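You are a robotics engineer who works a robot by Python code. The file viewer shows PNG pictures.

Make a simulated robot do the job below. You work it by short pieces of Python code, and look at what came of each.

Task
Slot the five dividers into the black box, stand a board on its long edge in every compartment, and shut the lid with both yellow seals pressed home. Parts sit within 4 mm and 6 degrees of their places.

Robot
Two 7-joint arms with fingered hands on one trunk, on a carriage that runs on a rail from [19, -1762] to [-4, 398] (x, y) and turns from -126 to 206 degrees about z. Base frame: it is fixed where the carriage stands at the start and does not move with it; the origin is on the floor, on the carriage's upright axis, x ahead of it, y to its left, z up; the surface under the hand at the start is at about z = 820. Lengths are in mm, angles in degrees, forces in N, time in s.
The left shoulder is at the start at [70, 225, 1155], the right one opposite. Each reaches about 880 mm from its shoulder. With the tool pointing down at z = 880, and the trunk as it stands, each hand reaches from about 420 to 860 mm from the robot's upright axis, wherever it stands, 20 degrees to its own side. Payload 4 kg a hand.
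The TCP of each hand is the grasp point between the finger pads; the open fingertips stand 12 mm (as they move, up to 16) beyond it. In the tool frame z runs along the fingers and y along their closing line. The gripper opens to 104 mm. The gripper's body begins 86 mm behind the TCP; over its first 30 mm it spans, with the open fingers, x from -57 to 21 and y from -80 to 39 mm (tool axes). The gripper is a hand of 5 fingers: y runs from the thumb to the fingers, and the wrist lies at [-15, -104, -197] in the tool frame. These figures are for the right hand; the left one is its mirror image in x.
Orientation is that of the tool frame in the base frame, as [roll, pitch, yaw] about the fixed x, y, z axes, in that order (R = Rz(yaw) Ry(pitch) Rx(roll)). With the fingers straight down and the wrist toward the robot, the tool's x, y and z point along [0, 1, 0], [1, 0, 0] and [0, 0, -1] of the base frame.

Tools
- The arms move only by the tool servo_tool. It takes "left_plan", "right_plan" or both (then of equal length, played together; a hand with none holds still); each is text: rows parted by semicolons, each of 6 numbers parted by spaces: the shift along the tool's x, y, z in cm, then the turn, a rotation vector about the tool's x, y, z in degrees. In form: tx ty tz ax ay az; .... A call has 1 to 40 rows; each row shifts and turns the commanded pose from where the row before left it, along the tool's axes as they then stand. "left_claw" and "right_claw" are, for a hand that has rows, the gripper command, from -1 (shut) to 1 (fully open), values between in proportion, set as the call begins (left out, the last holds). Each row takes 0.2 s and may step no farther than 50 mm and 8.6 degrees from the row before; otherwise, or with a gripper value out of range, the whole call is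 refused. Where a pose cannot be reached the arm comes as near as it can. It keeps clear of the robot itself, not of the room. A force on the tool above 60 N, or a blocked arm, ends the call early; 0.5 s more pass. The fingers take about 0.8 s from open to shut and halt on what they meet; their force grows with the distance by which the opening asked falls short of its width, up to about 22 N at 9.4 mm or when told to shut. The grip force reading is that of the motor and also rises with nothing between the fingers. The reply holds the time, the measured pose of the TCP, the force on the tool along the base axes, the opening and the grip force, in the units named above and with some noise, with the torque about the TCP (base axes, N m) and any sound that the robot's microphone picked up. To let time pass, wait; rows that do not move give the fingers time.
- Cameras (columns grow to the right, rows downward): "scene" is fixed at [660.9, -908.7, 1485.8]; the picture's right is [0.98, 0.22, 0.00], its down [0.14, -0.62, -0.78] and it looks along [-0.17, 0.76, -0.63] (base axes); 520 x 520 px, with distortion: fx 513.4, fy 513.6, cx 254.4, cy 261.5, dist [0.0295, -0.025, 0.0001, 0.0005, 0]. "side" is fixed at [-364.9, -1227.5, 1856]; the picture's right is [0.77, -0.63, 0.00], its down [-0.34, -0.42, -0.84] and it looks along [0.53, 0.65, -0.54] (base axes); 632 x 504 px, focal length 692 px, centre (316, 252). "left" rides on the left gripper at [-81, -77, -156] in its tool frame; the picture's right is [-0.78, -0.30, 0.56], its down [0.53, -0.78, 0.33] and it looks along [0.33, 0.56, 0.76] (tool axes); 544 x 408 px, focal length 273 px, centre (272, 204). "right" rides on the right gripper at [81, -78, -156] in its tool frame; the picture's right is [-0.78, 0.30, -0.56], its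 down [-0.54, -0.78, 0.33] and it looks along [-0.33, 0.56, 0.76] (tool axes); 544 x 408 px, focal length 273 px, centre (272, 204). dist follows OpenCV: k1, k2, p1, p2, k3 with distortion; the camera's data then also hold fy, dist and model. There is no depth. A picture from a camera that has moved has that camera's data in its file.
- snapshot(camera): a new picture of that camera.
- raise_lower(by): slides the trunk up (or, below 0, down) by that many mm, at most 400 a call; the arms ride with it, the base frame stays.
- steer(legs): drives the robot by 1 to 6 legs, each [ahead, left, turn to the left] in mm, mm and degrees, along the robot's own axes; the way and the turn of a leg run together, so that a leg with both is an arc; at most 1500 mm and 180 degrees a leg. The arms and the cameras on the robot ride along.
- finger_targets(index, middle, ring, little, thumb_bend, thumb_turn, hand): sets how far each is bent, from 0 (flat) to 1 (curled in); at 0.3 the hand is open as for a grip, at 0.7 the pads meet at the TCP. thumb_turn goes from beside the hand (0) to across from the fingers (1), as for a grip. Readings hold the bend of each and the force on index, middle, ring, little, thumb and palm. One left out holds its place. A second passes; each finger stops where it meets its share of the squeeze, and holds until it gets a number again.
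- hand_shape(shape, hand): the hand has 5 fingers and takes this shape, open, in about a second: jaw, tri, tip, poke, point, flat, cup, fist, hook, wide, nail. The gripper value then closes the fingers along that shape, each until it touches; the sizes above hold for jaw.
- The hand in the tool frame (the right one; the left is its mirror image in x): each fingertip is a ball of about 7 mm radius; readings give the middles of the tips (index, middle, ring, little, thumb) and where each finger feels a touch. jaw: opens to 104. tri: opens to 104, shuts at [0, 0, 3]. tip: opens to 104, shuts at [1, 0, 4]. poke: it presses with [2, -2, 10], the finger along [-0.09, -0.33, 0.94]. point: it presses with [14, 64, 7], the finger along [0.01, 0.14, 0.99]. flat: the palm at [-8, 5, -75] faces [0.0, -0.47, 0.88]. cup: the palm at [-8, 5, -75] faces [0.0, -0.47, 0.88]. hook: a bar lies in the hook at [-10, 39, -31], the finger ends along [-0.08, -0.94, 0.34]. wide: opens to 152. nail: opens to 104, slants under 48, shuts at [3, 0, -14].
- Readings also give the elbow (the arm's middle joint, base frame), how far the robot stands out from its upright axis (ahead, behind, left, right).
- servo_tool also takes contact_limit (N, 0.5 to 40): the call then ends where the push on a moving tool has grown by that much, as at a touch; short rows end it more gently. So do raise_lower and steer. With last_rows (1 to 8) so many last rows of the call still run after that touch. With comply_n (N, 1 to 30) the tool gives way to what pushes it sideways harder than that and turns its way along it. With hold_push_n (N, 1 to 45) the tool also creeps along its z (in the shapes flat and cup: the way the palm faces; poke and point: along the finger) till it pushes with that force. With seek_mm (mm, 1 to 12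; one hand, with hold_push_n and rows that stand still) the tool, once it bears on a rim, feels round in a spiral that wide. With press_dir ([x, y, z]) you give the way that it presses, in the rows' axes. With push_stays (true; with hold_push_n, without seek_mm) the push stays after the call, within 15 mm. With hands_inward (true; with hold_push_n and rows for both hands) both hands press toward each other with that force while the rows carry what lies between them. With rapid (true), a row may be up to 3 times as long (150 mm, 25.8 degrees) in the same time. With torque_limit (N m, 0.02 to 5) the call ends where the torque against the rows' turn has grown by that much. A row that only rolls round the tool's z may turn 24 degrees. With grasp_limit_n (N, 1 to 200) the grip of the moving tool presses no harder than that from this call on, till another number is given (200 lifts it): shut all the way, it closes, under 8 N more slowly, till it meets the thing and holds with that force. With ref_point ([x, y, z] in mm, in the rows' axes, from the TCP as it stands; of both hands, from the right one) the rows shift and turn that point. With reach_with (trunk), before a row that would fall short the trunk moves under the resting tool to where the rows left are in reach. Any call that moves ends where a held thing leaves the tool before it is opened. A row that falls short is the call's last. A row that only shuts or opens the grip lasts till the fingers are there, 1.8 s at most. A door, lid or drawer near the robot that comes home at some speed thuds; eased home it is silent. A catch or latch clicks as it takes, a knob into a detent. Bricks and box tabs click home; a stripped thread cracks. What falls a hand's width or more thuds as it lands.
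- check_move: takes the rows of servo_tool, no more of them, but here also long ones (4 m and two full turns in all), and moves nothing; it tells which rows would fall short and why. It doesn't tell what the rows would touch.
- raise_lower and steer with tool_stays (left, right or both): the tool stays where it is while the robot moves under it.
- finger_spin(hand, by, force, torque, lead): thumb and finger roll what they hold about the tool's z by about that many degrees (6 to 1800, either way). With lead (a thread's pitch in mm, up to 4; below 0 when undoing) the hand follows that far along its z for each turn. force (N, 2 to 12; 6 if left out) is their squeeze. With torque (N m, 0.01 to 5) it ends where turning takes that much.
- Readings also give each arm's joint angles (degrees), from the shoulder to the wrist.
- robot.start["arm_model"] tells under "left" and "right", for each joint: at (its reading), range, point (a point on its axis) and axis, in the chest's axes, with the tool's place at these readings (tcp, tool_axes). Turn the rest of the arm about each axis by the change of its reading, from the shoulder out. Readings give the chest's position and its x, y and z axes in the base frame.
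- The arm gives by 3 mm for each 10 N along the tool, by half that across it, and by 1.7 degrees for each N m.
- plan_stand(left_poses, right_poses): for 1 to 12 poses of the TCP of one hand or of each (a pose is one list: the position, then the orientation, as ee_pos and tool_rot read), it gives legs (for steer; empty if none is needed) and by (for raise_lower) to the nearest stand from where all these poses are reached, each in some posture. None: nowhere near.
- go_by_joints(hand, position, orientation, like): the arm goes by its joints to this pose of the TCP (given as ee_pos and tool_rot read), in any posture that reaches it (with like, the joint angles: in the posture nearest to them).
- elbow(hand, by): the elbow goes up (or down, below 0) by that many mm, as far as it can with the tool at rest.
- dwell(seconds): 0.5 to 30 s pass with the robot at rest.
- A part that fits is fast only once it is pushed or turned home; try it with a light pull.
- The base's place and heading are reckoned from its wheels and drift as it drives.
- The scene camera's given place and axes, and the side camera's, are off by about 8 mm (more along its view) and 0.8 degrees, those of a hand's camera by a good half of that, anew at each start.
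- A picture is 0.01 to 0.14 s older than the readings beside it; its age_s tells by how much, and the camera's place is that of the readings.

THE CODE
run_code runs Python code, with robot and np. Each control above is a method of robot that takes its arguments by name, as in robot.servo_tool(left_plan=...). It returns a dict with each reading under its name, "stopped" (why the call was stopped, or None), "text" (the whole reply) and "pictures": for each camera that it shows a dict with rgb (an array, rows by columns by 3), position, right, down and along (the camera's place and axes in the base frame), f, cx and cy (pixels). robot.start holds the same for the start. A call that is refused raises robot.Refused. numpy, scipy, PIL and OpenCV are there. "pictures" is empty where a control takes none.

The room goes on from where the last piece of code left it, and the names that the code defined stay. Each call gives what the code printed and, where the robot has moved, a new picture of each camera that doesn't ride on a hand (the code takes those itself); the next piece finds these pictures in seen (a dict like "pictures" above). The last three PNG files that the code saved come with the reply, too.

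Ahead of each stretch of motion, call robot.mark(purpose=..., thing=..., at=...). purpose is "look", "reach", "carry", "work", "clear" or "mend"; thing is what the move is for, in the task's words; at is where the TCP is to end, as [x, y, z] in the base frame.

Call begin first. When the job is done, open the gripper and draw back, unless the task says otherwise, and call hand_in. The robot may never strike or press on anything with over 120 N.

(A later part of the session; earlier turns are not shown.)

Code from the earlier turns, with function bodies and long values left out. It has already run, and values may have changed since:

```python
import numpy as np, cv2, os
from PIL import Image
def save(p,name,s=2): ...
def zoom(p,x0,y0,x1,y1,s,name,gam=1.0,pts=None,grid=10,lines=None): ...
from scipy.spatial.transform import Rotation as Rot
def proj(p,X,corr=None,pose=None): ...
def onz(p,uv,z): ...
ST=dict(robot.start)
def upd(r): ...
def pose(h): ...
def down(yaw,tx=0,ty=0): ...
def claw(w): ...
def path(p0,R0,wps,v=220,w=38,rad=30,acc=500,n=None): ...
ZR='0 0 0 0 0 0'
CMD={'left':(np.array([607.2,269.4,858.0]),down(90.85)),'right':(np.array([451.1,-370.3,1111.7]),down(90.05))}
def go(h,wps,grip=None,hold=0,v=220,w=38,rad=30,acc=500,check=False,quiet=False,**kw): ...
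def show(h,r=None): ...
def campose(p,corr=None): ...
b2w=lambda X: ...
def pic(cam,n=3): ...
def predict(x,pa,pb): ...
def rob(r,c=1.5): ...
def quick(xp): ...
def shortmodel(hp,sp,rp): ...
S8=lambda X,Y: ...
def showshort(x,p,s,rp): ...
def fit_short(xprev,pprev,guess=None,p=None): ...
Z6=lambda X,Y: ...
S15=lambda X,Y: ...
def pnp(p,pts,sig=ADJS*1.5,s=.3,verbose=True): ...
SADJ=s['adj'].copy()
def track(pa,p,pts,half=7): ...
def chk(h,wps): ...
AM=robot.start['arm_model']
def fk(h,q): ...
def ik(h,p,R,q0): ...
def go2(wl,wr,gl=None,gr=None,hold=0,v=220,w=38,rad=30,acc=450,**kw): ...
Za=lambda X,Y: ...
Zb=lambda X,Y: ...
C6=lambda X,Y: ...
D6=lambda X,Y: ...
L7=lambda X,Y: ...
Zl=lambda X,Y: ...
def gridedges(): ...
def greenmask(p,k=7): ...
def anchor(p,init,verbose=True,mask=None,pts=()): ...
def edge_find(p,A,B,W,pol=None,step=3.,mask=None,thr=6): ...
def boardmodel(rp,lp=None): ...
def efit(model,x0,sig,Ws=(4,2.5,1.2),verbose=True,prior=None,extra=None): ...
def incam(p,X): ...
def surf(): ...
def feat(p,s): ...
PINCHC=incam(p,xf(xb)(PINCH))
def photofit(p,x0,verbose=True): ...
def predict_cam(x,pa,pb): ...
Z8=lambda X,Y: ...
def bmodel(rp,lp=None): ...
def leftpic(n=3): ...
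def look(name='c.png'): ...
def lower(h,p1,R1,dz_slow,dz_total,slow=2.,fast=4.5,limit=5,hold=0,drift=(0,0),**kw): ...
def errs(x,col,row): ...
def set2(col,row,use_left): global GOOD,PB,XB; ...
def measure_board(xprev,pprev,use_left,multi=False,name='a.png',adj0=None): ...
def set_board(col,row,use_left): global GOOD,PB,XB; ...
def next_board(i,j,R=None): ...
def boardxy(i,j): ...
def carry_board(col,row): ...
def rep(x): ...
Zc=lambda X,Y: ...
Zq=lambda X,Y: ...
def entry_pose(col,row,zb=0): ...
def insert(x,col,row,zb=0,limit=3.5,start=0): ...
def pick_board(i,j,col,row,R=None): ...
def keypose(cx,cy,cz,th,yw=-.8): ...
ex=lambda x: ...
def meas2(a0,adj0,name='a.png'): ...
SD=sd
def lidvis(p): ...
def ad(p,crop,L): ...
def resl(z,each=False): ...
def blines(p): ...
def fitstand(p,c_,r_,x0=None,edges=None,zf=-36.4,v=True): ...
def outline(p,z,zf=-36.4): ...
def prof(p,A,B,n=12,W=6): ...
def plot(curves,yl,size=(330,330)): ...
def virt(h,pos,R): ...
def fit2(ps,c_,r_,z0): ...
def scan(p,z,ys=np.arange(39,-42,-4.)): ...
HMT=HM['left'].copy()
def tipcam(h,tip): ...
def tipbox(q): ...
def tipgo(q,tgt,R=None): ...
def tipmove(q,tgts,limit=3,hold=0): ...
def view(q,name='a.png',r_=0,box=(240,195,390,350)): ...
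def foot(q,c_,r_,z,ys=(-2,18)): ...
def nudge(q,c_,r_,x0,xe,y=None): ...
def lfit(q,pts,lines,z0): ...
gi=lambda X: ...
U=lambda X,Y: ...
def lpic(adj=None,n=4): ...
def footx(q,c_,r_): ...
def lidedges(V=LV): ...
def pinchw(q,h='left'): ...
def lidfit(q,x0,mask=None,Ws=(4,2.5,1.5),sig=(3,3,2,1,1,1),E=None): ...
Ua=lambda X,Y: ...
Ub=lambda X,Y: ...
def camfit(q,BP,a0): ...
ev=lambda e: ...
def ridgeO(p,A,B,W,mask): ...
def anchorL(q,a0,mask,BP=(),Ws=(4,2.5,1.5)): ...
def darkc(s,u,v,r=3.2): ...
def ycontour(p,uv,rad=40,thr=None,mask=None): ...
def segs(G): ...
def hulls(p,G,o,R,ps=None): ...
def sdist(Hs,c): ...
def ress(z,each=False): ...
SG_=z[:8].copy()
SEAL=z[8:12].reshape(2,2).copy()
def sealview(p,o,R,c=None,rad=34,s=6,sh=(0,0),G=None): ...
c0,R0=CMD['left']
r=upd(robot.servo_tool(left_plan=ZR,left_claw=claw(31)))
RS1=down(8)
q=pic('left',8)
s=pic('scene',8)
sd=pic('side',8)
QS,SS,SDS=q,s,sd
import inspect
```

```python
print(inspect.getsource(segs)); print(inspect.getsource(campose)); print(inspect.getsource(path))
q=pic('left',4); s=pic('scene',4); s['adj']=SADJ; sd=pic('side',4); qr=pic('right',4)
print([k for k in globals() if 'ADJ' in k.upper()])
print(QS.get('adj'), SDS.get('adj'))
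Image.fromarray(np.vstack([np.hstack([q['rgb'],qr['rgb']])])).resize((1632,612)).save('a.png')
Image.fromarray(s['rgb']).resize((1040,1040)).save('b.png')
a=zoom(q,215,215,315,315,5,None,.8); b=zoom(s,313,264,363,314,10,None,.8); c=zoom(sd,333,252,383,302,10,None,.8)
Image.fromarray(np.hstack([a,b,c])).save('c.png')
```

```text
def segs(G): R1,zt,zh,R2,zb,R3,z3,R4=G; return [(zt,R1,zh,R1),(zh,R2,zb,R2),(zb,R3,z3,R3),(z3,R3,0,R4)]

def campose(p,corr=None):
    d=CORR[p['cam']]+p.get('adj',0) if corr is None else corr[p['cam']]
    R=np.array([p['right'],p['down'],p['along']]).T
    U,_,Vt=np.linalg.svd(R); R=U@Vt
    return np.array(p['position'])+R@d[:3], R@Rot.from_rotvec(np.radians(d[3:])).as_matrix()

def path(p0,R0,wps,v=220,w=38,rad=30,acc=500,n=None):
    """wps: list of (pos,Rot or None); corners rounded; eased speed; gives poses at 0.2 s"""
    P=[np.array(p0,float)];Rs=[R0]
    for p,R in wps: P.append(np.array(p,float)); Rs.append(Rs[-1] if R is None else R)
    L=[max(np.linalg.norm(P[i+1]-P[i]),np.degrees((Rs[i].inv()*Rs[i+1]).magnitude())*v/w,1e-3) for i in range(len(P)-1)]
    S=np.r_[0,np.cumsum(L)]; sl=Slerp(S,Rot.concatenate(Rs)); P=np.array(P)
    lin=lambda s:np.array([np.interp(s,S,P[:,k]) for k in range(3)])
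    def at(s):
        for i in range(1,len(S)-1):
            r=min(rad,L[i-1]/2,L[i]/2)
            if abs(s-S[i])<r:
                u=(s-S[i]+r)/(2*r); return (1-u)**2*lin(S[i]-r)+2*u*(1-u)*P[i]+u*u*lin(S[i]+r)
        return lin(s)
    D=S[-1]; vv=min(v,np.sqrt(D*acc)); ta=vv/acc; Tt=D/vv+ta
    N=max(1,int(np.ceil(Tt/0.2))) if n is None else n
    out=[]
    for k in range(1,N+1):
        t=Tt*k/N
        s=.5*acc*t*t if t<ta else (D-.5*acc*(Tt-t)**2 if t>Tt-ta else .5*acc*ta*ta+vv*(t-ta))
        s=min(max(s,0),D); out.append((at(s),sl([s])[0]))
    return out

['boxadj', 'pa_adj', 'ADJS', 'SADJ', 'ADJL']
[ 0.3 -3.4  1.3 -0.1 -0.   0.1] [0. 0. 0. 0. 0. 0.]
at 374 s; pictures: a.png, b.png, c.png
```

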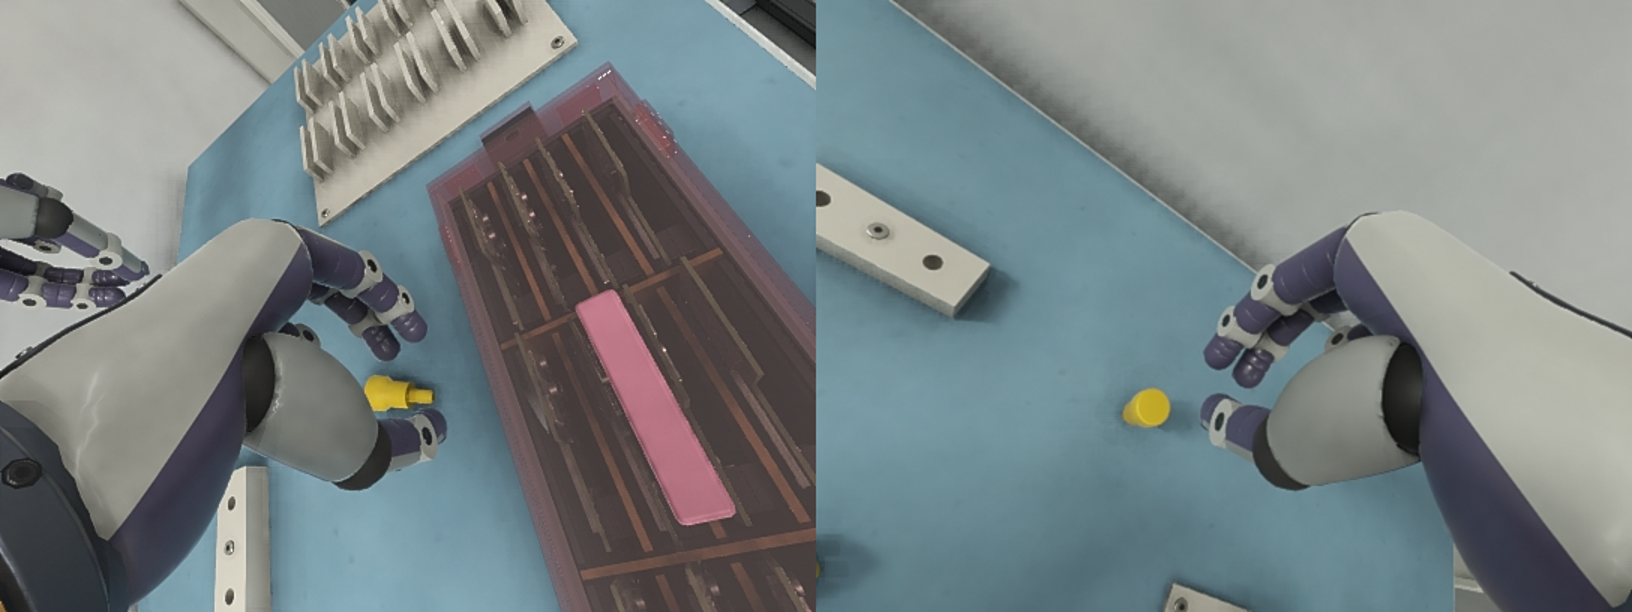

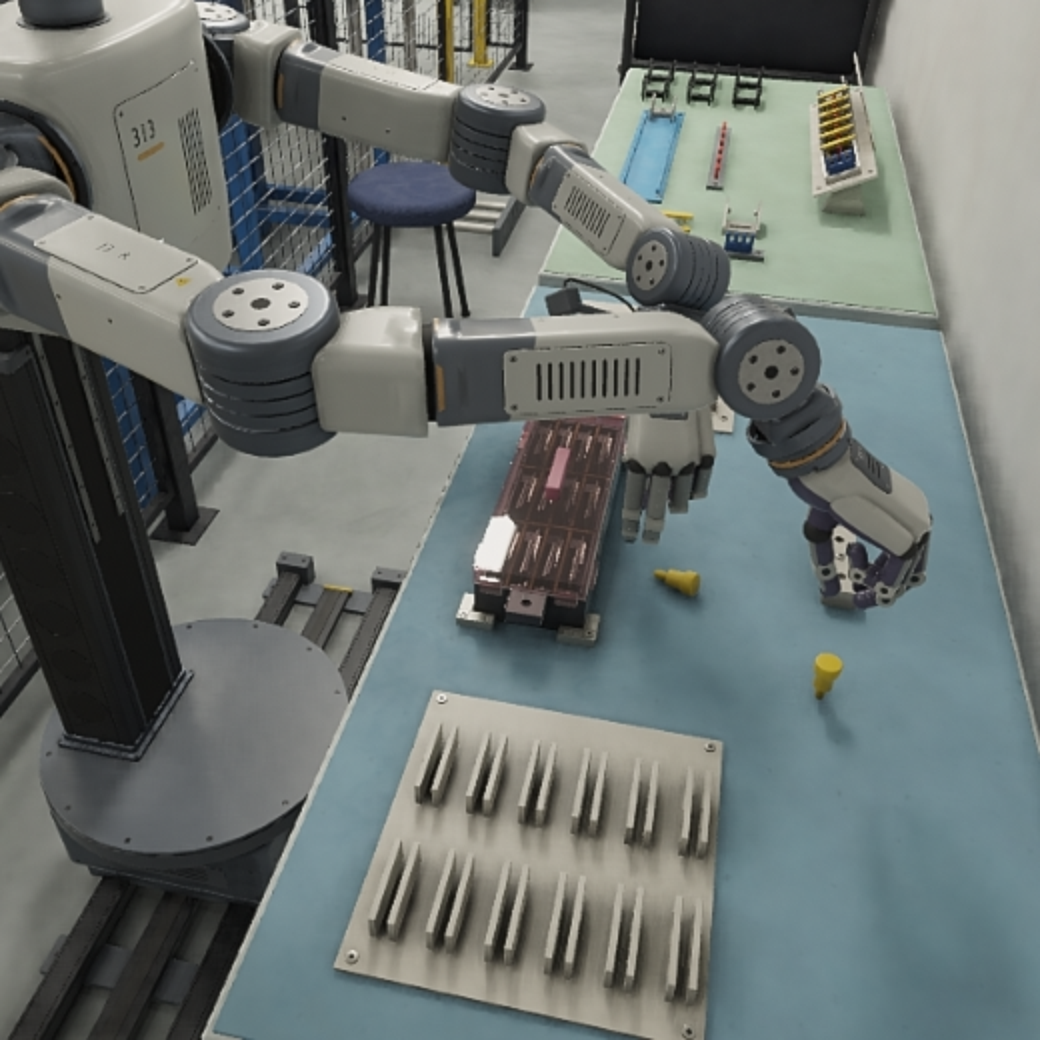

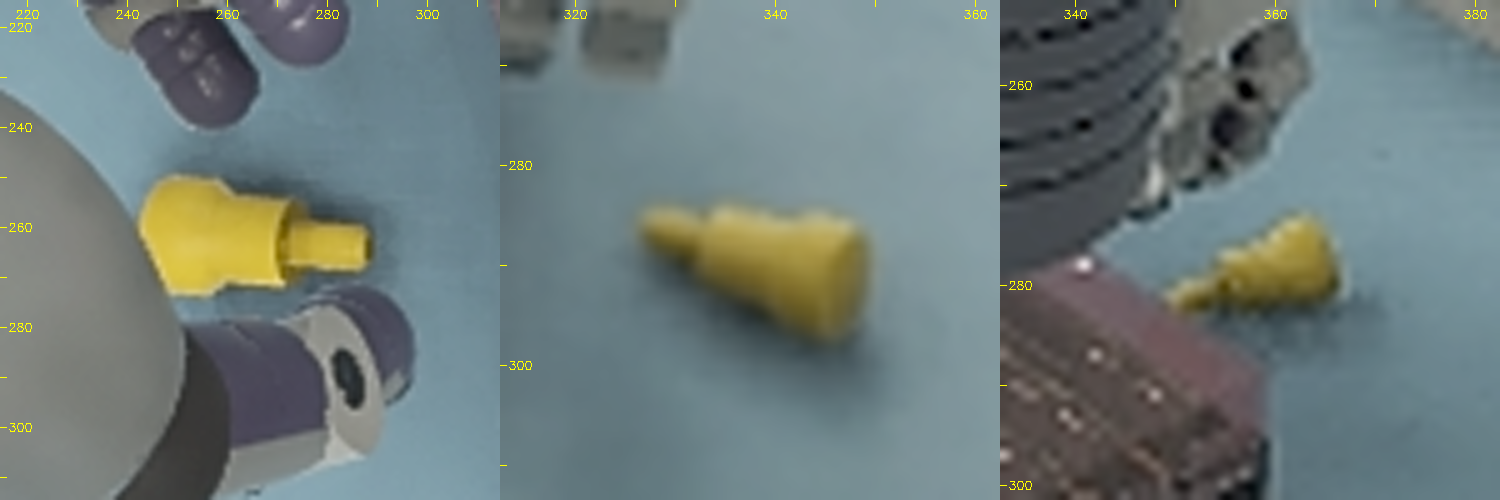

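```python
q['adj']=QS['adj'].copy(); anchorL(q,q['adj'],HMT)
from scipy.optimize import least_squares
cq=ycontour(q,(265,262),35,mask=HMT); cs=ycontour(s,(338,289),22); cd=ycontour(sd,(358,277),16)
def lie(x): 
    ps,inc=x[3],x[4]; a=np.array([np.cos(np.radians(ps))*np.cos(np.radians(inc)),np.sin(np.radians(ps))*np.cos(np.radians(inc)),np.sin(np.radians(inc))])
    return np.array(x[:3]),Rot.from_euler('yz',[90-inc,ps],degrees=True),a
def res(x):
    o,R,a=lie(x); G=x[5:13]
    return np.r_[rob(sdist(hulls(q,G,o,R),cq)/.4,2),.7*rob(sdist(hulls(s,G,o,R),cs-x[13:15])/.4,2),.3*rob(sdist(hulls(sd,G,o,R),cd-x[15:17])/.4,2),(G-SG_)/.7,(x[13:15]-[-.6,-.5])/.3,x[15:17]/1.5,(x[4]-10.7)/1.]
x=least_squares(res,np.r_[643,-140,824,-20,10.7,SG_,0,0,0,0]).x; print(np.round(x,2))
o,R,a=lie(x); X1=x.copy(); print('head ctr',o+a*(x[6]+x[7])/2)
Image.fromarray(np.hstack([sealview(q,o,R,G=x[5:13],s=8),sealview(s,o,R,G=x[5:13],sh=x[13:15],rad=17,s=16),sealview(sd,o,R,G=x[5:13],sh=x[15:17],rad=17,s=16)])).save('a.png')
print(ST['right_fingertips'],ST['left_fingertips']); print({k:v for k,v in ST.items() if 'joint' in k or 'elbow' in k or 'chest' in k})
```

```text
adj [ 0.2 -3.2  1.3 -0.   0.   0.1] [(14, 0.1), (18, 0.1), (57, -0.1), 0, (14, 0.0), (17, -0.1), (2, 0.3), (12, 0.3), (13, -0.1), (16, -0.2), (48, -0.0), (7, -0.3), (11, 2.0), (37, -0.9)]
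[ 642.8 -149.5  823.4   -5.3   10.7   10.6   40.6   32.     7.1   13.     4.3    8.4   -2.5    0.4    0.     1.3   -0.6]
head ctr [ 678.3 -152.8  830.1]
[[7.9, 11.5, 3.7], [-9.1, 10.8, 3.7], [-25.0, -7.1, -55.1], [-36.0, -8.0, -62.5], [-0.4, -12.9, 3.3]] [[-8.8, 23.0, 3.5], [7.5, 22.4, 3.4], [25.2, -6.5, -54.7], [36.8, -8.4, -62.0], [0.4, -22.1, 2.8]]
{'left_joint angles': [81.9, -0.8, -87.9, 48.8, 105.2, -56.1, -40.1], 'left_elbow': [407.2, 200.5, 1105.1], 'right_joint angles': [86.5, 25.7, -82.9, 43.9, -109.3, 56.6, -159.0], 'right_elbow': [386.6, -355.3, 1135.4], 'chest position': [-1.1, 0.5, 1154.1], 'chest axes': [[1.0, 0.0, 0.0], [0.0, 1.0, 0.0], [0.0, 0.0, 1.0]], "left joints allow a turn about the tool's z of": [20.0, -110.0], "right joints allow a turn about the tool's z of": [50.0, 0.0]}
at 374 s; pictures: a.png
```

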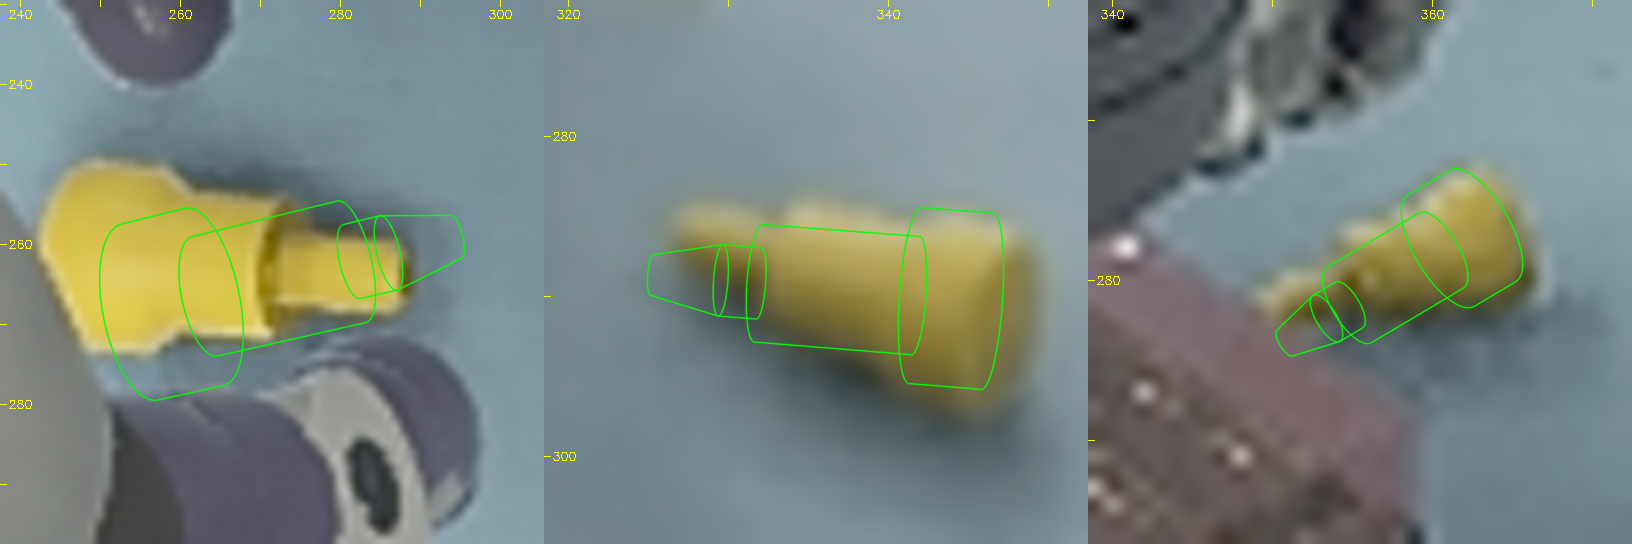

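```python
print(len(cq),len(cs),len(cd))
print(onz(q,(288,264),824),onz(q,(250,261),832),onz(s,(326.5,286),824),onz(s,(346,291),832))
G0=np.array([11,43,33,7.5,14.5,3.7,2,3.4])
def res(x,k=2):
    o,R,a=lie(x); G=x[5:13]
    return np.r_[rob(sdist(hulls(q,G,o,R),cq)/.4,k),.7*rob(sdist(hulls(s,G,o,R),cs-x[13:15])/.4,k),.3*rob(sdist(hulls(sd,G,o,R),cd-x[15:17])/.4,k),(G-G0)/1.,(x[13:15]-[-.6,-.5])/.3,x[15:17]/1.5,(x[4]-10.7)/1.,(x[2]-824)/1]
x=np.r_[onz(q,(288,264),824),-22,10.7,G0,0,0,0,0]
for k in (20,5,2): r_=least_squares(res,x,args=(k,)); x=r_.x; print(np.round(x,2),r_.cost)
o,R,a=lie(x); X1=x.copy(); print('head ctr',o+a*(x[6]+x[7])/2)
Image.fromarray(np.hstack([sealview(q,o,R,G=x[5:13],s=8),sealview(s,o,R,G=x[5:13],sh=x[13:15],rad=17,s=16),sealview(sd,o,R,G=x[5:13],sh=x[15:17],rad=17,s=16)])).save('a.png')
Image.fromarray(np.hstack([zoom(q,231,228,299,296,8,None,.7,pts=cq),zoom(s,321,272,355,306,16,None,.7,pts=cs),zoom(sd,341,260,375,294,16,None,.7,pts=cd)])).save('b.png')
```

```text
0 78 57
[ 650.3 -147.3  824. ] [ 686.4 -161.8  832. ] [ 645.1 -141.7  824. ] [ 683.  -156.3  832. ]
[ 649.6 -147.3  824.8  -25.8   10.7   11.    42.9   33.     7.5   14.5    3.7    2.     3.4   -1.5   -2.    -1.5   -0.8] 46.54077072837573
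[ 649.5 -147.3  825.1  -25.8   10.7   11.    42.9   33.     7.5   14.5    3.7    2.     3.4   -1.5   -1.9   -1.5   -0.7] 43.26457200775152
[ 649.  -147.6  825.2  -25.6   10.7   11.    43.    33.     7.5   14.5    3.7    2.     3.4   -1.2   -1.7   -1.4   -0.7] 35.73344431238733
head ctr [ 682.7 -163.7  832.3]
at 374 s; pictures: a.png, b.png
```

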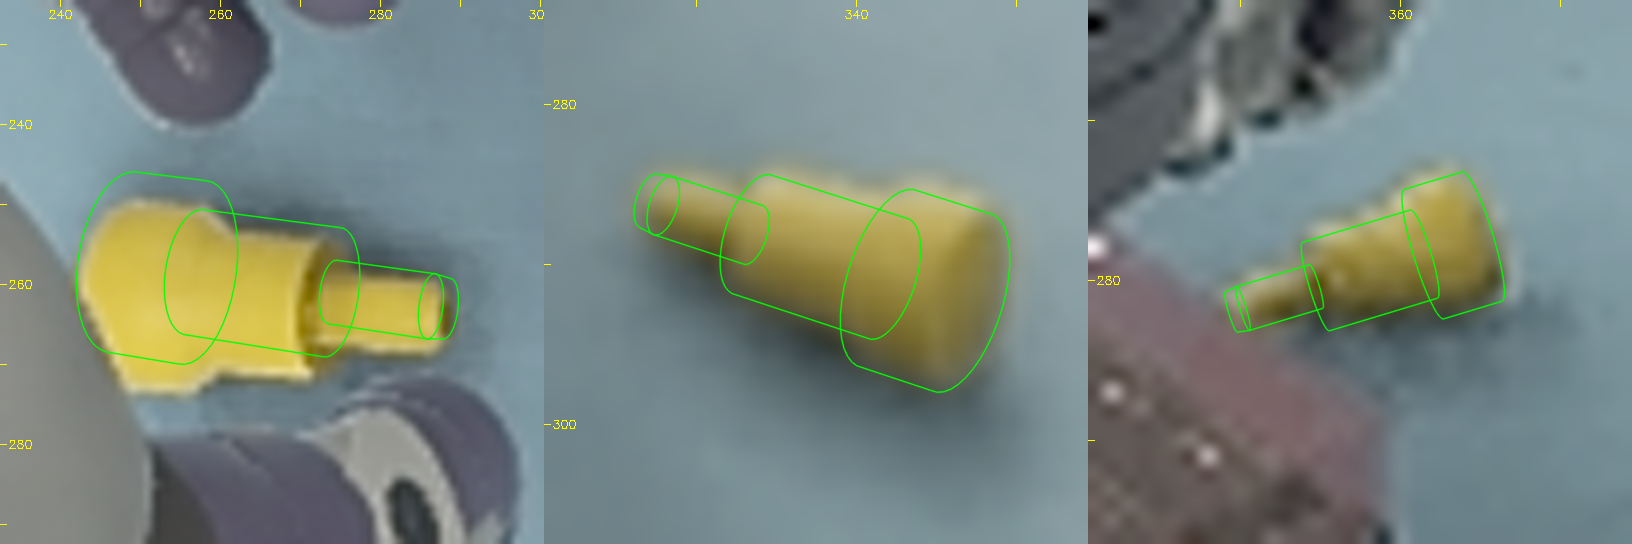

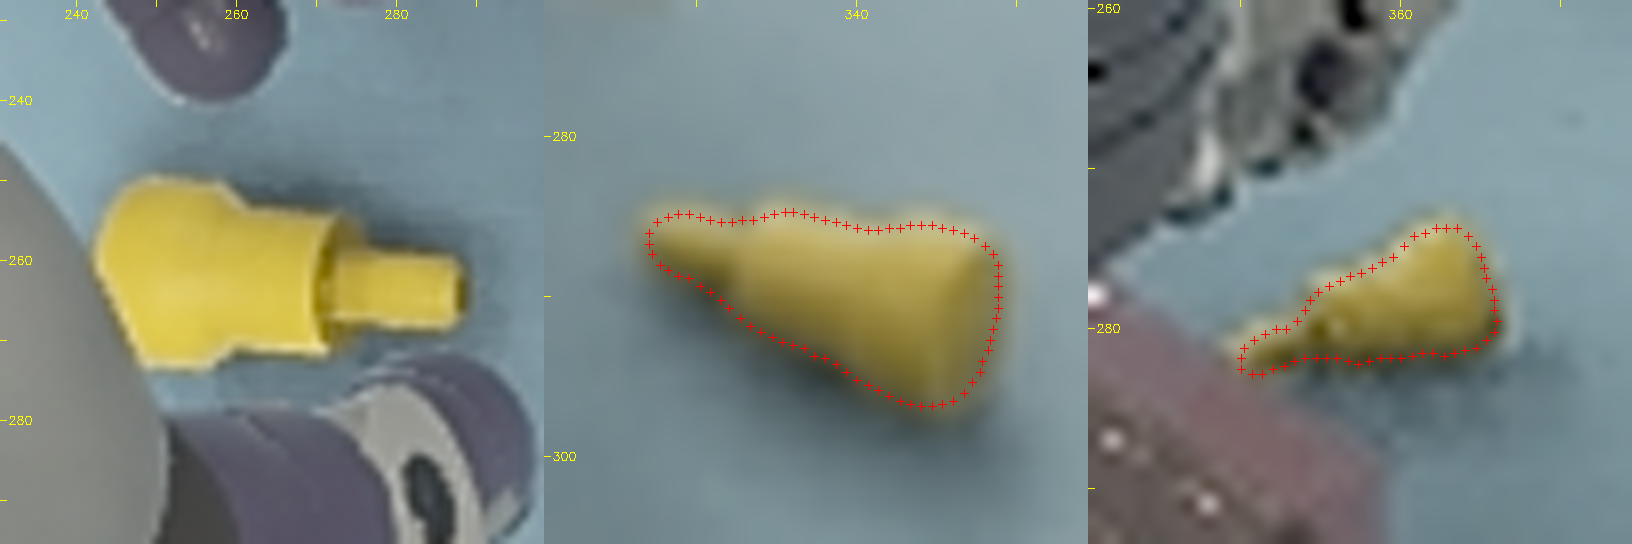

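```python
cq=ycontour(q,(265,262),35); cq=cq[~((cq[:,0]<250)&(cq[:,1]>259))]
def res(x,k=2):
    o,R,a=lie(x); G=x[5:13]
    return np.r_[rob(sdist(hulls(q,G,o,R),cq)/.4,k),.5*rob(sdist(hulls(s,G,o,R),cs-x[13:15])/.4,k),.3*rob(sdist(hulls(sd,G,o,R),cd-x[15:17])/.4,k),(G-G0)/1.,(x[13:15]-[-.6,-.5])/.5,x[15:17]/1.5,(x[4]-10.7)/.5,(x[2]-824)/.3]
for k in (20,5,2): r_=least_squares(res,x,args=(k,)); x=r_.x; print(np.round(x,2),r_.cost)
o,R,a=lie(x); X1=x.copy(); HC1=o+a*(x[6]+x[7])/2; print('head ctr',HC1)
Image.fromarray(np.hstack([sealview(q,o,R,G=x[5:13],s=8),sealview(s,o,R,G=x[5:13],sh=x[13:15],rad=17,s=16),sealview(sd,o,R,G=x[5:13],sh=x[15:17],rad=17,s=16)])).save('a.png')
print(AM['right'])
def ikb(h,p,R,q0,dz=0):
    lo,hi=np.array(AM[h]['range']).T; p=np.array(p)-[0,0,dz]
    def f(q):
        a,b=fk(h,q); return np.r_[a-p,np.degrees((b*R.inv()).as_rotvec())*3,(q-q0)*.003]
    r=least_squares(f,np.clip(q0,lo+2.1,hi-2.1),bounds=(lo+2,hi-2)); return r.x,np.linalg.norm(r.fun[:6])
def tiltR(yaw,th): return down(yaw)*Rot.from_euler('y',th,degrees=True)
print(tiltR(160,20).apply([0,0,-197]))
```

```text
[ 651.8 -146.8  822.4  -24.6   10.7   11.    43.    33.     7.5   14.5    3.7    2.     3.4   -2.8   -3.    -1.9   -1.1] 474.0362099861147
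[ 651.7 -146.8  822.5  -24.6   10.7   11.    43.    33.     7.5   14.5    3.7    2.     3.4   -2.7   -2.7   -1.9   -0.9] 398.0832180918496
[ 651.7 -146.8  822.5  -24.6   10.7   11.    43.    33.     7.5   14.5    3.7    2.     3.4   -2.7   -2.7   -1.9   -0.9] 256.9403879253376
head ctr [ 685.7 -162.4  829.6]
{'at': [59.53, 79.27, -25.23, 122.0, -99.65, 93.27, -143.94], 'range': [[-66.0, 170.0], [-23.0, 147.0], [-147.0, 147.0], [2.0, 144.0], [-164.0, 164.0], [-115.0, 115.0], [-172.0, 172.0]], 'point': [[70.0, -155.0, 0.0], [70.0, -225.0, 0.0], [86.3, -325.2, -9.6], [140.9, -557.5, -20.8], [214.8, -513.1, 38.0], [347.6, -385.1, 153.6], [380.7, -385.2, 109.7]], 'axis': [[0.0, -1.0, 0.0], [-0.5071, 0.0, -0.8619], [0.1604, -0.9825, -0.0944], [-0.5498, -0.1684, 0.8181], [0.6101, 0.588, 0.5311], [-0.4703, 0.8082, -0.3546], [0.6019, -0.0001, -0.7986]], 'slides': [False, False, False, False, False, False, False], 'tcp': [452.0, -370.2, -43.7], 'tool_axes': [[-0.0002, 1.0, -0.0003], [1.0, 0.0002, 0.0], [0.0, -0.0003, -1.0]]}
[ 63.3 -23.  185.1]
at 374 s; pictures: a.png
```

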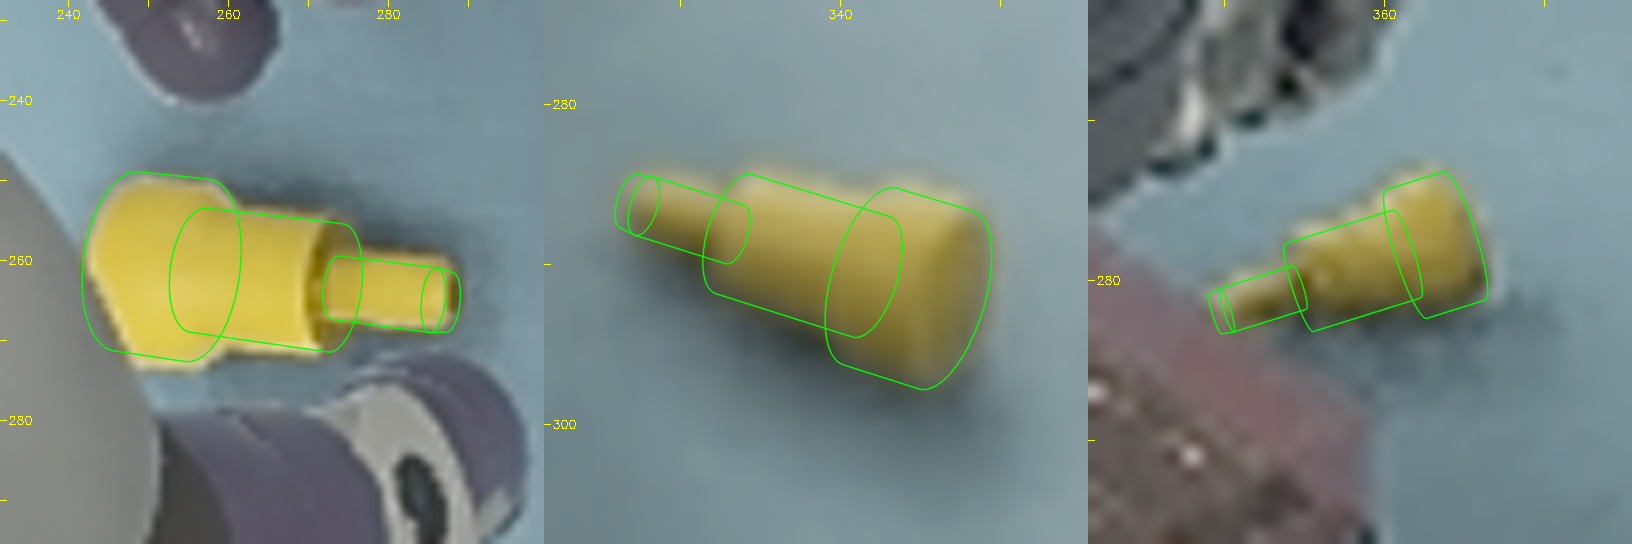

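```python
def lsq(f,x0,h=.03,**kw):
    def J(x,*a):
        f0=f(x); return np.array([(f(x+h*e)-f0)/h for e in np.eye(len(x))]).T
    return least_squares(f,np.array(x0,float),jac=J,max_nfev=40,**kw)
x=X1.copy()
for k in (5,2): r_=lsq(lambda x:res(x,k),x); x=r_.x; print(np.round(x,2),r_.cost)
o,R,a=lie(x); X1=x.copy(); HC1=o+a*(x[6]+x[7])/2; print('head ctr',HC1)
Image.fromarray(np.hstack([sealview(q,o,R,G=x[5:13],s=8),sealview(s,o,R,G=x[5:13],sh=x[13:15],rad=17,s=16),sealview(sd,o,R,G=x[5:13],sh=x[15:17],rad=17,s=16)])).save('a.png')
q0=np.array(ST['right_joint angles'],float)
for th in (0,10,15,20,25,30):
    qq,e=ikb('right',HC1+[0,0,3.5],tiltR(180+x[3],th),[80,30,-80,50,-105,56,-90]); print('pick',th,np.round(qq),round(e,1))
for nm,H in (('M',(541.5,-254.5,892)),('P',(538.9,60.5,892))):
  for yaw in (120,150,180,210):
    for th in (-50,-65):
        qq,e=ikb('right',H,tiltR(yaw,th),[60,60,-60,90,-105,30,-90]); print(nm,yaw,th,np.round(qq),round(e,1))
```

```text
[ 650.4 -147.   824.5  -21.7   10.8   11.    41.8   32.6    8.5   15.4    4.6    2.6    3.1   -1.8   -1.5   -1.    -0.5] 52.21239381668029
[ 650.4 -147.1  824.4  -21.6   10.9   11.    41.8   32.6    8.5   15.4    4.6    2.7    3.1   -1.6   -1.4   -1.    -0.5] 46.059519804006975
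head ctr [ 684.3 -160.5  831.4]
pick 0 [  99.   25. -145.   61. -162.  -36. -102.] 37.0
pick 10 [  91.   19. -145.   39. -162.  -58.  -91.] 38.9
pick 15 [  77.    9. -145.    4. -162.  -82.  -81.] 34.6
pick 20 [  77.    9. -145.    4. -162.  -83.  -78.] 31.9
pick 25 [  93.   36. -117.   82.  -90.   27. -170.] 121.0
pick 30 [  85.   38. -103.   80.  -90.   37. -170.] 129.3
M 120 -50 [ 101.   45. -129.  126. -162.   80. -124.] 0.0
M 120 -65 [ 107.   27. -145.  124. -162.   92. -112.] 2.9
M 150 -50 [  70.   69.  -91.  127. -162.   46. -170.] 7.8
M 150 -65 [  84.   67. -105.  128. -162.   51. -170.] 46.6
M 180 -50 [ 117.   67. -145.  117. -162.    3. -170.] 16.8
M 180 -65 [ 118.   67. -145.  119. -162.    6. -170.] 55.2
M 210 -50 [ 109.   57. -145.   89. -162.  -48. -170.] 60.5
M 210 -65 [ 48.  73. -68.  99. -26.  42.  13.] 0.0
P 120 -50 [  93.   -8. -114.   92. -140.   96. -120.] 0.0
P 120 -65 [  92.  -16. -122.   86. -141.  103. -123.] 0.0
P 150 -50 [  89.    9. -111.  109. -160.   78. -137.] 0.0
P 150 -65 [  98.   -4. -127.  108. -162.   86. -125.] 0.0
P 180 -50 [  79.   26. -100.  114. -162.   47. -170.] 0.3
P 180 -65 [  85.   23. -106.  114. -162.   50. -170.] 38.1
P 210 -50 [  99.   27. -124.  105. -162.    1. -170.] 0.0
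P 210 -65 [  25.   17.  -36.  108. -118.   52.   76.] 0.0
at 374 s; pictures: a.png
```

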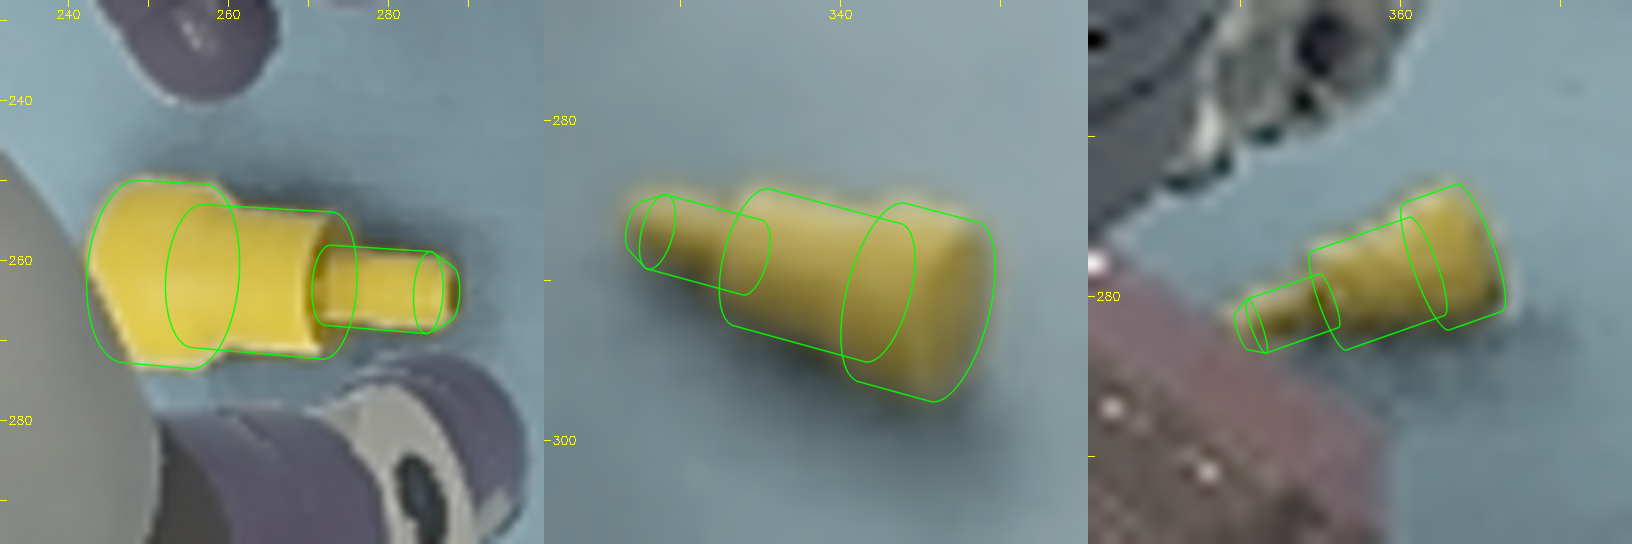

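```python
AX1=a.copy(); PS1=x[3]
def pickR(th,roll): return Rot.from_rotvec(np.radians(roll)*np.array([np.cos(np.radians(PS1)),np.sin(np.radians(PS1)),0]))*tiltR(PS1,th)
print(tiltR(90,79).as_matrix().round(2), pickR(0,10).apply([-15,-104,-197]))
for dz in (0,-60,-120):
  for th in (0,-8,-16):
    for roll in (0,6,12):
        R_=pickR(th,roll); qq,e=ikb('right',HC1-R_.apply([0,0,3.5]),R_,[80,20,-80,30,-105,80,-50],dz); print('pick',dz,th,roll,np.round(qq),round(e,1))
for dz in (0,-100):
  for yaw in (70,90,110):
    for th in (65,79):
        qq,e=ikb('right',(541.5,-258,892),tiltR(yaw,th),[50,40,-50,90,-20,50,-150],dz); print('M',dz,yaw,th,np.round(qq),round(e,1))
```

```text
[[-0.   1.   0. ]
 [ 0.2 -0.   1. ]
 [ 1.   0.  -0.2]] [ 11.2  68.9 212.1]
pick 0 0 0 [  80.  -11.  -99.    7. -113.  102.  -51.] 6.3
pick 0 0 6 [  80.   -4.  -92.   19. -114.  102.  -46.] 0.0
pick 0 0 12 [  80.    5.  -90.   33. -110.  101.  -40.] 0.0
pick 0 -8 0 [  81.  -10. -104.    7. -104.  103.  -55.] 20.1
pick 0 -8 6 [  81.   -8.  -98.    7. -106.  101.  -57.] 11.7
pick 0 -8 12 [  81.   -7.  -91.    7. -108.  100.  -58.] 3.7
pick 0 -16 0 [  81.   -9. -107.    7.  -98.  104.  -60.] 34.6
pick 0 -16 6 [  81.   -7. -101.    7.  -99.  103.  -61.] 26.4
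pick 0 -16 12 [  82.   -6. -100.    7.  -96.  101.  -63.] 18.7
pick -60 0 0 [  85.  -11.  -96.    7. -115.  107.  -53.] 1.2
pick -60 0 6 [  86.    1.  -91.   28. -112.  109.  -43.] 0.0
pick -60 0 12 [  86.    7.  -89.   38. -109.  107.  -39.] 0.0
pick -60 -8 0 [  87.  -11. -125.    7.  -82.  107.  -58.] 15.3
pick -60 -8 6 [  86.   -9. -106.    7.  -96.  107.  -59.] 7.3
pick -60 -8 12 [  86.   -4.  -87.   12. -110.  107.  -57.] 0.0
pick -60 -16 0 [  86.   -9. -104.    7. -101.  110.  -62.] 29.9
pick -60 -16 6 [  87.   -7. -113.    7.  -87.  108.  -63.] 22.1
pick -60 -16 12 [  87.   -6. -105.    7.  -90.  107.  -64.] 14.6
pick -120 0 0 [  91.   -8. -100.   13. -109.  113.  -53.] 0.0
pick -120 0 6 [  92.    1.  -93.   30. -107.  113.  -44.] 0.0
pick -120 0 12 [  91.    7.  -88.   39. -107.  112.  -40.] 0.0
pick -120 -8 0 [  91.  -10. -111.    7.  -96.  113.  -60.] 13.7
pick -120 -8 6 [  92.   -9. -104.    7.  -98.  112.  -61.] 6.1
pick -120 -8 12 [  91.   -2.  -87.   16. -108.  113.  -57.] 0.0
pick -120 -16 0 [  93.  -10. -133.    7.  -71.  113.  -64.] 28.5
pick -120 -16 6 [  93.   -8. -119.    7.  -80.  112.  -65.] 21.0
pick -120 -16 12 [  93.   -6. -113.    7.  -82.  111.  -66.] 13.8
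M 0 70 65 [  38.   78.  -67.  112.  -44.   -6. -170.] 0.0
M 0 70 79 [  -5.   55.  -12.  106.  -57.   13. -170.] 0.0
M 0 90 65 [  10.   57.  -16.   97.  -65.   41. -170.] 0.0
M 0 90 79 [   6.   34.    6.   90.  -73.   60. -170.] 0.0
M 0 110 65 [  21.   29.    8.   84.  -90.   88. -170.] 18.5
M 0 110 79 [  23.   20.   19.   75.  -90.   97. -170.] 16.6
M -100 70 65 [   2.   52.    5.  120. -111.   43. -117.] 0.0
M -100 70 79 [   5.   76.  -22.  116.  -37.    2. -170.] 0.0
M -100 90 65 [  40.   77.  -49.  104.  -43.   30. -170.] 0.0
M -100 90 79 [  13.   63.  -16.  100.  -44.   38. -170.] 0.0
M -100 110 65 [  31.   52.  -16.   87.  -62.   72. -170.] 0.0
M -100 110 79 [  27.   47.  -11.   81.  -56.   74. -170.] 0.0
at 374 s; pictures: none, as the robot has not moved
```

```python
GS=X1[5:13].copy(); print(PINCHC)
def fitup(p,uv,z0,xy0,rad=30,mask=None):
    c=ycontour(p,uv,rad)
    if mask is not None: c=c[mask(c)]
    r=lsq(lambda x:rob(sdist(hulls(p,GS,np.r_[x,z0],Rot.identity()),c)/.4,2),xy0); return r.x,r.cost/len(c),c
xy,cst,c=fitup(qr,(220,274),820.7,(800,-264)); t,Rc=campose(qr); pw=t+Rc@PINCHC
print('seal2',xy,cst,'pinch',pw,'tcp',pose('right')[0])
Image.fromarray(sealview(qr,np.r_[xy,820.7],Rot.identity(),G=GS,s=10)).save('a.png')
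def pickR(th,roll): return Rot.from_rotvec(np.radians(roll)*AX1)*tiltR(PS1,th)
CMD['left']=pose('left')
HP=b2w([0,157.4,0]).ravel(); HM_=b2w([0,-157.4,0]).ravel(); print(HP,HM_)
for roll in (3,7):
  for yw in (45,60,75):
    R1=pickR(0,roll); R2=tiltR(yw,79)
    W=[((800,-263,862),down(90)),((800,-263,950),down(90)),((539,60,950),down(95)),((539,60,890),down(95)),((539,60,950),down(95)),((620,-60,950),down(35)),(HC1+[0,0,70],R1),(HC1+[0,0,3.5],R1),(HC1+[0,0,90],R1),((600,-250,960),tiltR((yw+PS1)/2,40)),((541,-256,920),R2),((541,-256,888),R2)]
    print(roll,yw,chk('right',W)[:600])
```

```text
[  2.2  35.  176.4]
seal2 [ 802.6 -264.1] 0.3982881232199702 pinch [ 797.  -261.1  948. ] tcp [ 799.9 -261.8  945. ]
[538.9  60.2 862.5] [ 541.6 -254.6  862.5]
3 45 right hand would fall short: row 3, 4, 5, 6, 7, 8, 9, 10, 11, 12 (row 3: the arm would meet the other arm; short by 212.0 mm and 2.0 degrees; another posture of the arm reaches the last pose; with reach_with the robot looks for a place from which the rows are in reach)
right fingertips at the last pose, as now bent (base frame): [[553.0, -260.0, 896.0], [551.0, -262.0, 879.0], [495.0, -293.0, 875.0], [488.0, -299.0, 866.0], [534.0, -245.0, 888.0]]
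3 60 right hand would fall short: row 3, 4, 5, 6, 7, 8, 9, 10, 11, 12 (row 3: the arm would meet the other arm; short by 212.0 mm and 2.0 degrees; another posture of the arm reaches the last pose; with reach_with the robot looks for a place from which the rows are in reach)
right fingertips at the last pose, as now bent (base frame): [[554.0, -257.0, 896.0], [552.0, -260.0, 879.0], [507.0, -304.0, 875.0], [501.0, -311.0, 866.0], [532.0, -247.0, 888.0]]
3 75 right hand would fall short: row 3, 4, 5, 6, 7, 8, 9, 10 (row 3: the arm would meet the other arm; short by 212.0 mm and 2.0 degrees; another posture of the arm reaches the last pose; with reach_with the robot looks for a place from which the rows are in reach)
right fingertips at the last pose, as now bent (base frame): [[554.0, -253.0, 896.0], [553.0, -257.0, 879.0], [520.0, -311.0, 875.0], [517.0, -320.0, 866.0], [530.0, -250.0, 888.0]]
7 45 right hand would fall short: row 3, 4, 5, 6, 7, 8, 9, 10, 11, 12 (row 3: the arm would meet the other arm; short by 212.0 mm and 2.0 degrees; another posture of the arm reaches the last pose; with reach_with the robot looks for a place from which the rows are in reach)
right fingertips at the last pose, as now bent (base frame): [[553.0, -260.0, 896.0], [551.0, -262.0, 879.0], [495.0, -293.0, 875.0], [488.0, -299.0, 866.0], [534.0, -245.0, 888.0]]
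7 60 right hand would fall short: row 3, 4, 5, 6, 7, 8, 9, 10, 11, 12 (row 3: the arm would meet the other arm; short by 212.0 mm and 2.0 degrees; another posture of the arm reaches the last pose; with reach_with the robot looks for a place from which the rows are in reach)
right fingertips at the last pose, as now bent (base frame): [[554.0, -257.0, 896.0], [552.0, -260.0, 879.0], [507.0, -304.0, 875.0], [501.0, -311.0, 866.0], [532.0, -247.0, 888.0]]
7 75 right hand would fall short: row 3, 4, 5, 6, 7, 8, 9, 10 (row 3: the arm would meet the other arm; short by 212.0 mm and 2.0 degrees; another posture of the arm reaches the last pose; with reach_with the robot looks for a place from which the rows are in reach)
right fingertips at the last pose, as now bent (base frame): [[554.0, -253.0, 896.0], [553.0, -257.0, 879.0], [520.0, -311.0, 875.0], [517.0, -320.0, 866.0], [530.0, -250.0, 888.0]]
at 374 s; pictures: scene, side, a.png
```

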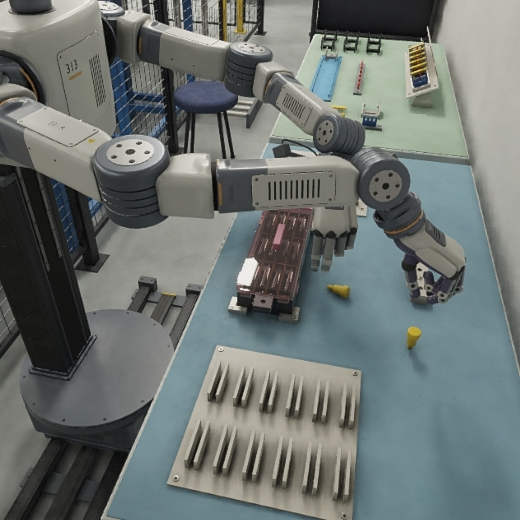

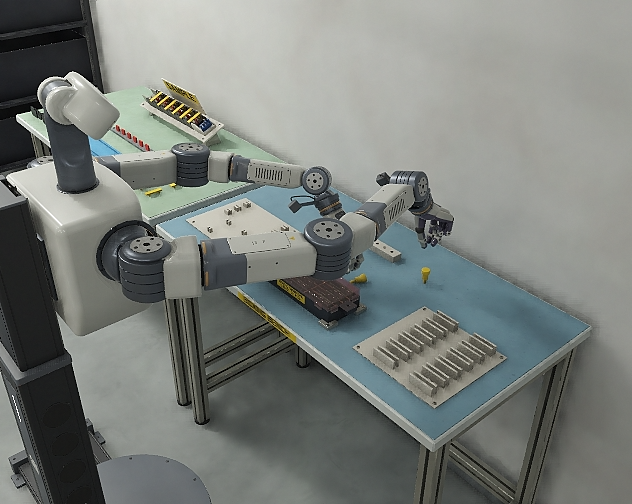

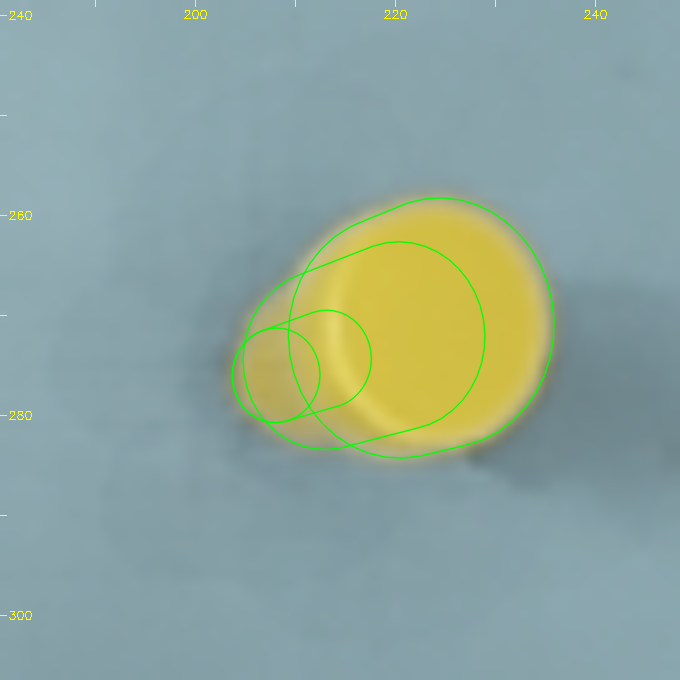

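```python
robot.mark(purpose='reach',thing='second yellow seal (right hand); left hand draws clear',at=[801.5,-263.5,884])
CMD['left']=pose('left'); print(CMD['right'][0])
r=go2([((630,-115,950),None),((630,280,985),down(25))],[((801.5,-263.5,884),down(90))],gl=None,gr=38,hold=2)
qr=pic('right',4); s=pic('scene',4); s['adj']=SADJ
print(ST['right_fingertips'],ST['right_joint angles'])
xy,cst,c=fitup(qr,proj(qr,[802,-264,850])[0],820.7,(802,-264),rad=36); print(xy,cst)
P,R=pose('right'); tips=P+R.apply(np.array(ST['right_fingertips']))
def circ(p,X,r=7,n=24):
    t,Rc=campose(p); d=(X-t)/np.linalg.norm(X-t); e1=np.cross(d,[0,0,1]); e1/=np.linalg.norm(e1); e2=np.cross(d,e1); an=np.linspace(0,2*np.pi,n+1)
    U=proj(p,X+r*(np.cos(an)[:,None]*e1+np.sin(an)[:,None]*e2)); return [(U[i],U[i+1]) for i in range(n)]
def hl(p,o,R,G=None): return [(h[i],h[(i+1)%len(h)]) for h in hulls(p,GS if G is None else G,o,R) for i in range(len(h))]
L=sum([circ(qr,tips[i]) for i in (0,1,4)],[])+hl(qr,np.r_[xy,820.7],Rot.identity())
zoom(qr,200,195,330,325,7,'a.png',.7,lines=L)
u,v=proj(s,[802,-264,860])[0].astype(int)
zoom(s,u-35,v-40,u+35,v+30,12,'b.png',.7,lines=sum([circ(s,tips[i]) for i in (0,1,4)],[])+hl(s,np.r_[xy,820.7],Rot.identity()))
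```

```text
[ 799. -264.  945.]
left t 377.8 pos [629.3, 280.0, 988.0] rot [-180.0, -0.1, 24.8] F [0.2, -0.3, 0.1] T [0.01, -0.01, 0.0] w 31.2 ff [0.0, 0.0, 0.0, 0.0, 0.1, 0.1] stop None
right t 377.8 pos [802.8, -261.2, 884.9] rot [179.9, 0.6, 90.5] F [-0.3, 0.6, 0.3] T [-0.01, -0.04, 0.02] w 38.5 ff [0.0, 0.1, 0.0, 0.0, 0.1, 0.0] stop None
[[8.7, 25.7, 4.2], [-8.7, 26.4, 3.9], [-25.0, -7.1, -55.1], [-36.0, -8.0, -62.5], [0.1, -27.2, 4.0]] [81.4, 24.0, -83.6, 40.5, -110.1, 50.7, -159.4]
[ 803.8 -264.2] 0.4712823514444496
at 378 s; pictures: scene, side, a.png, b.png
```

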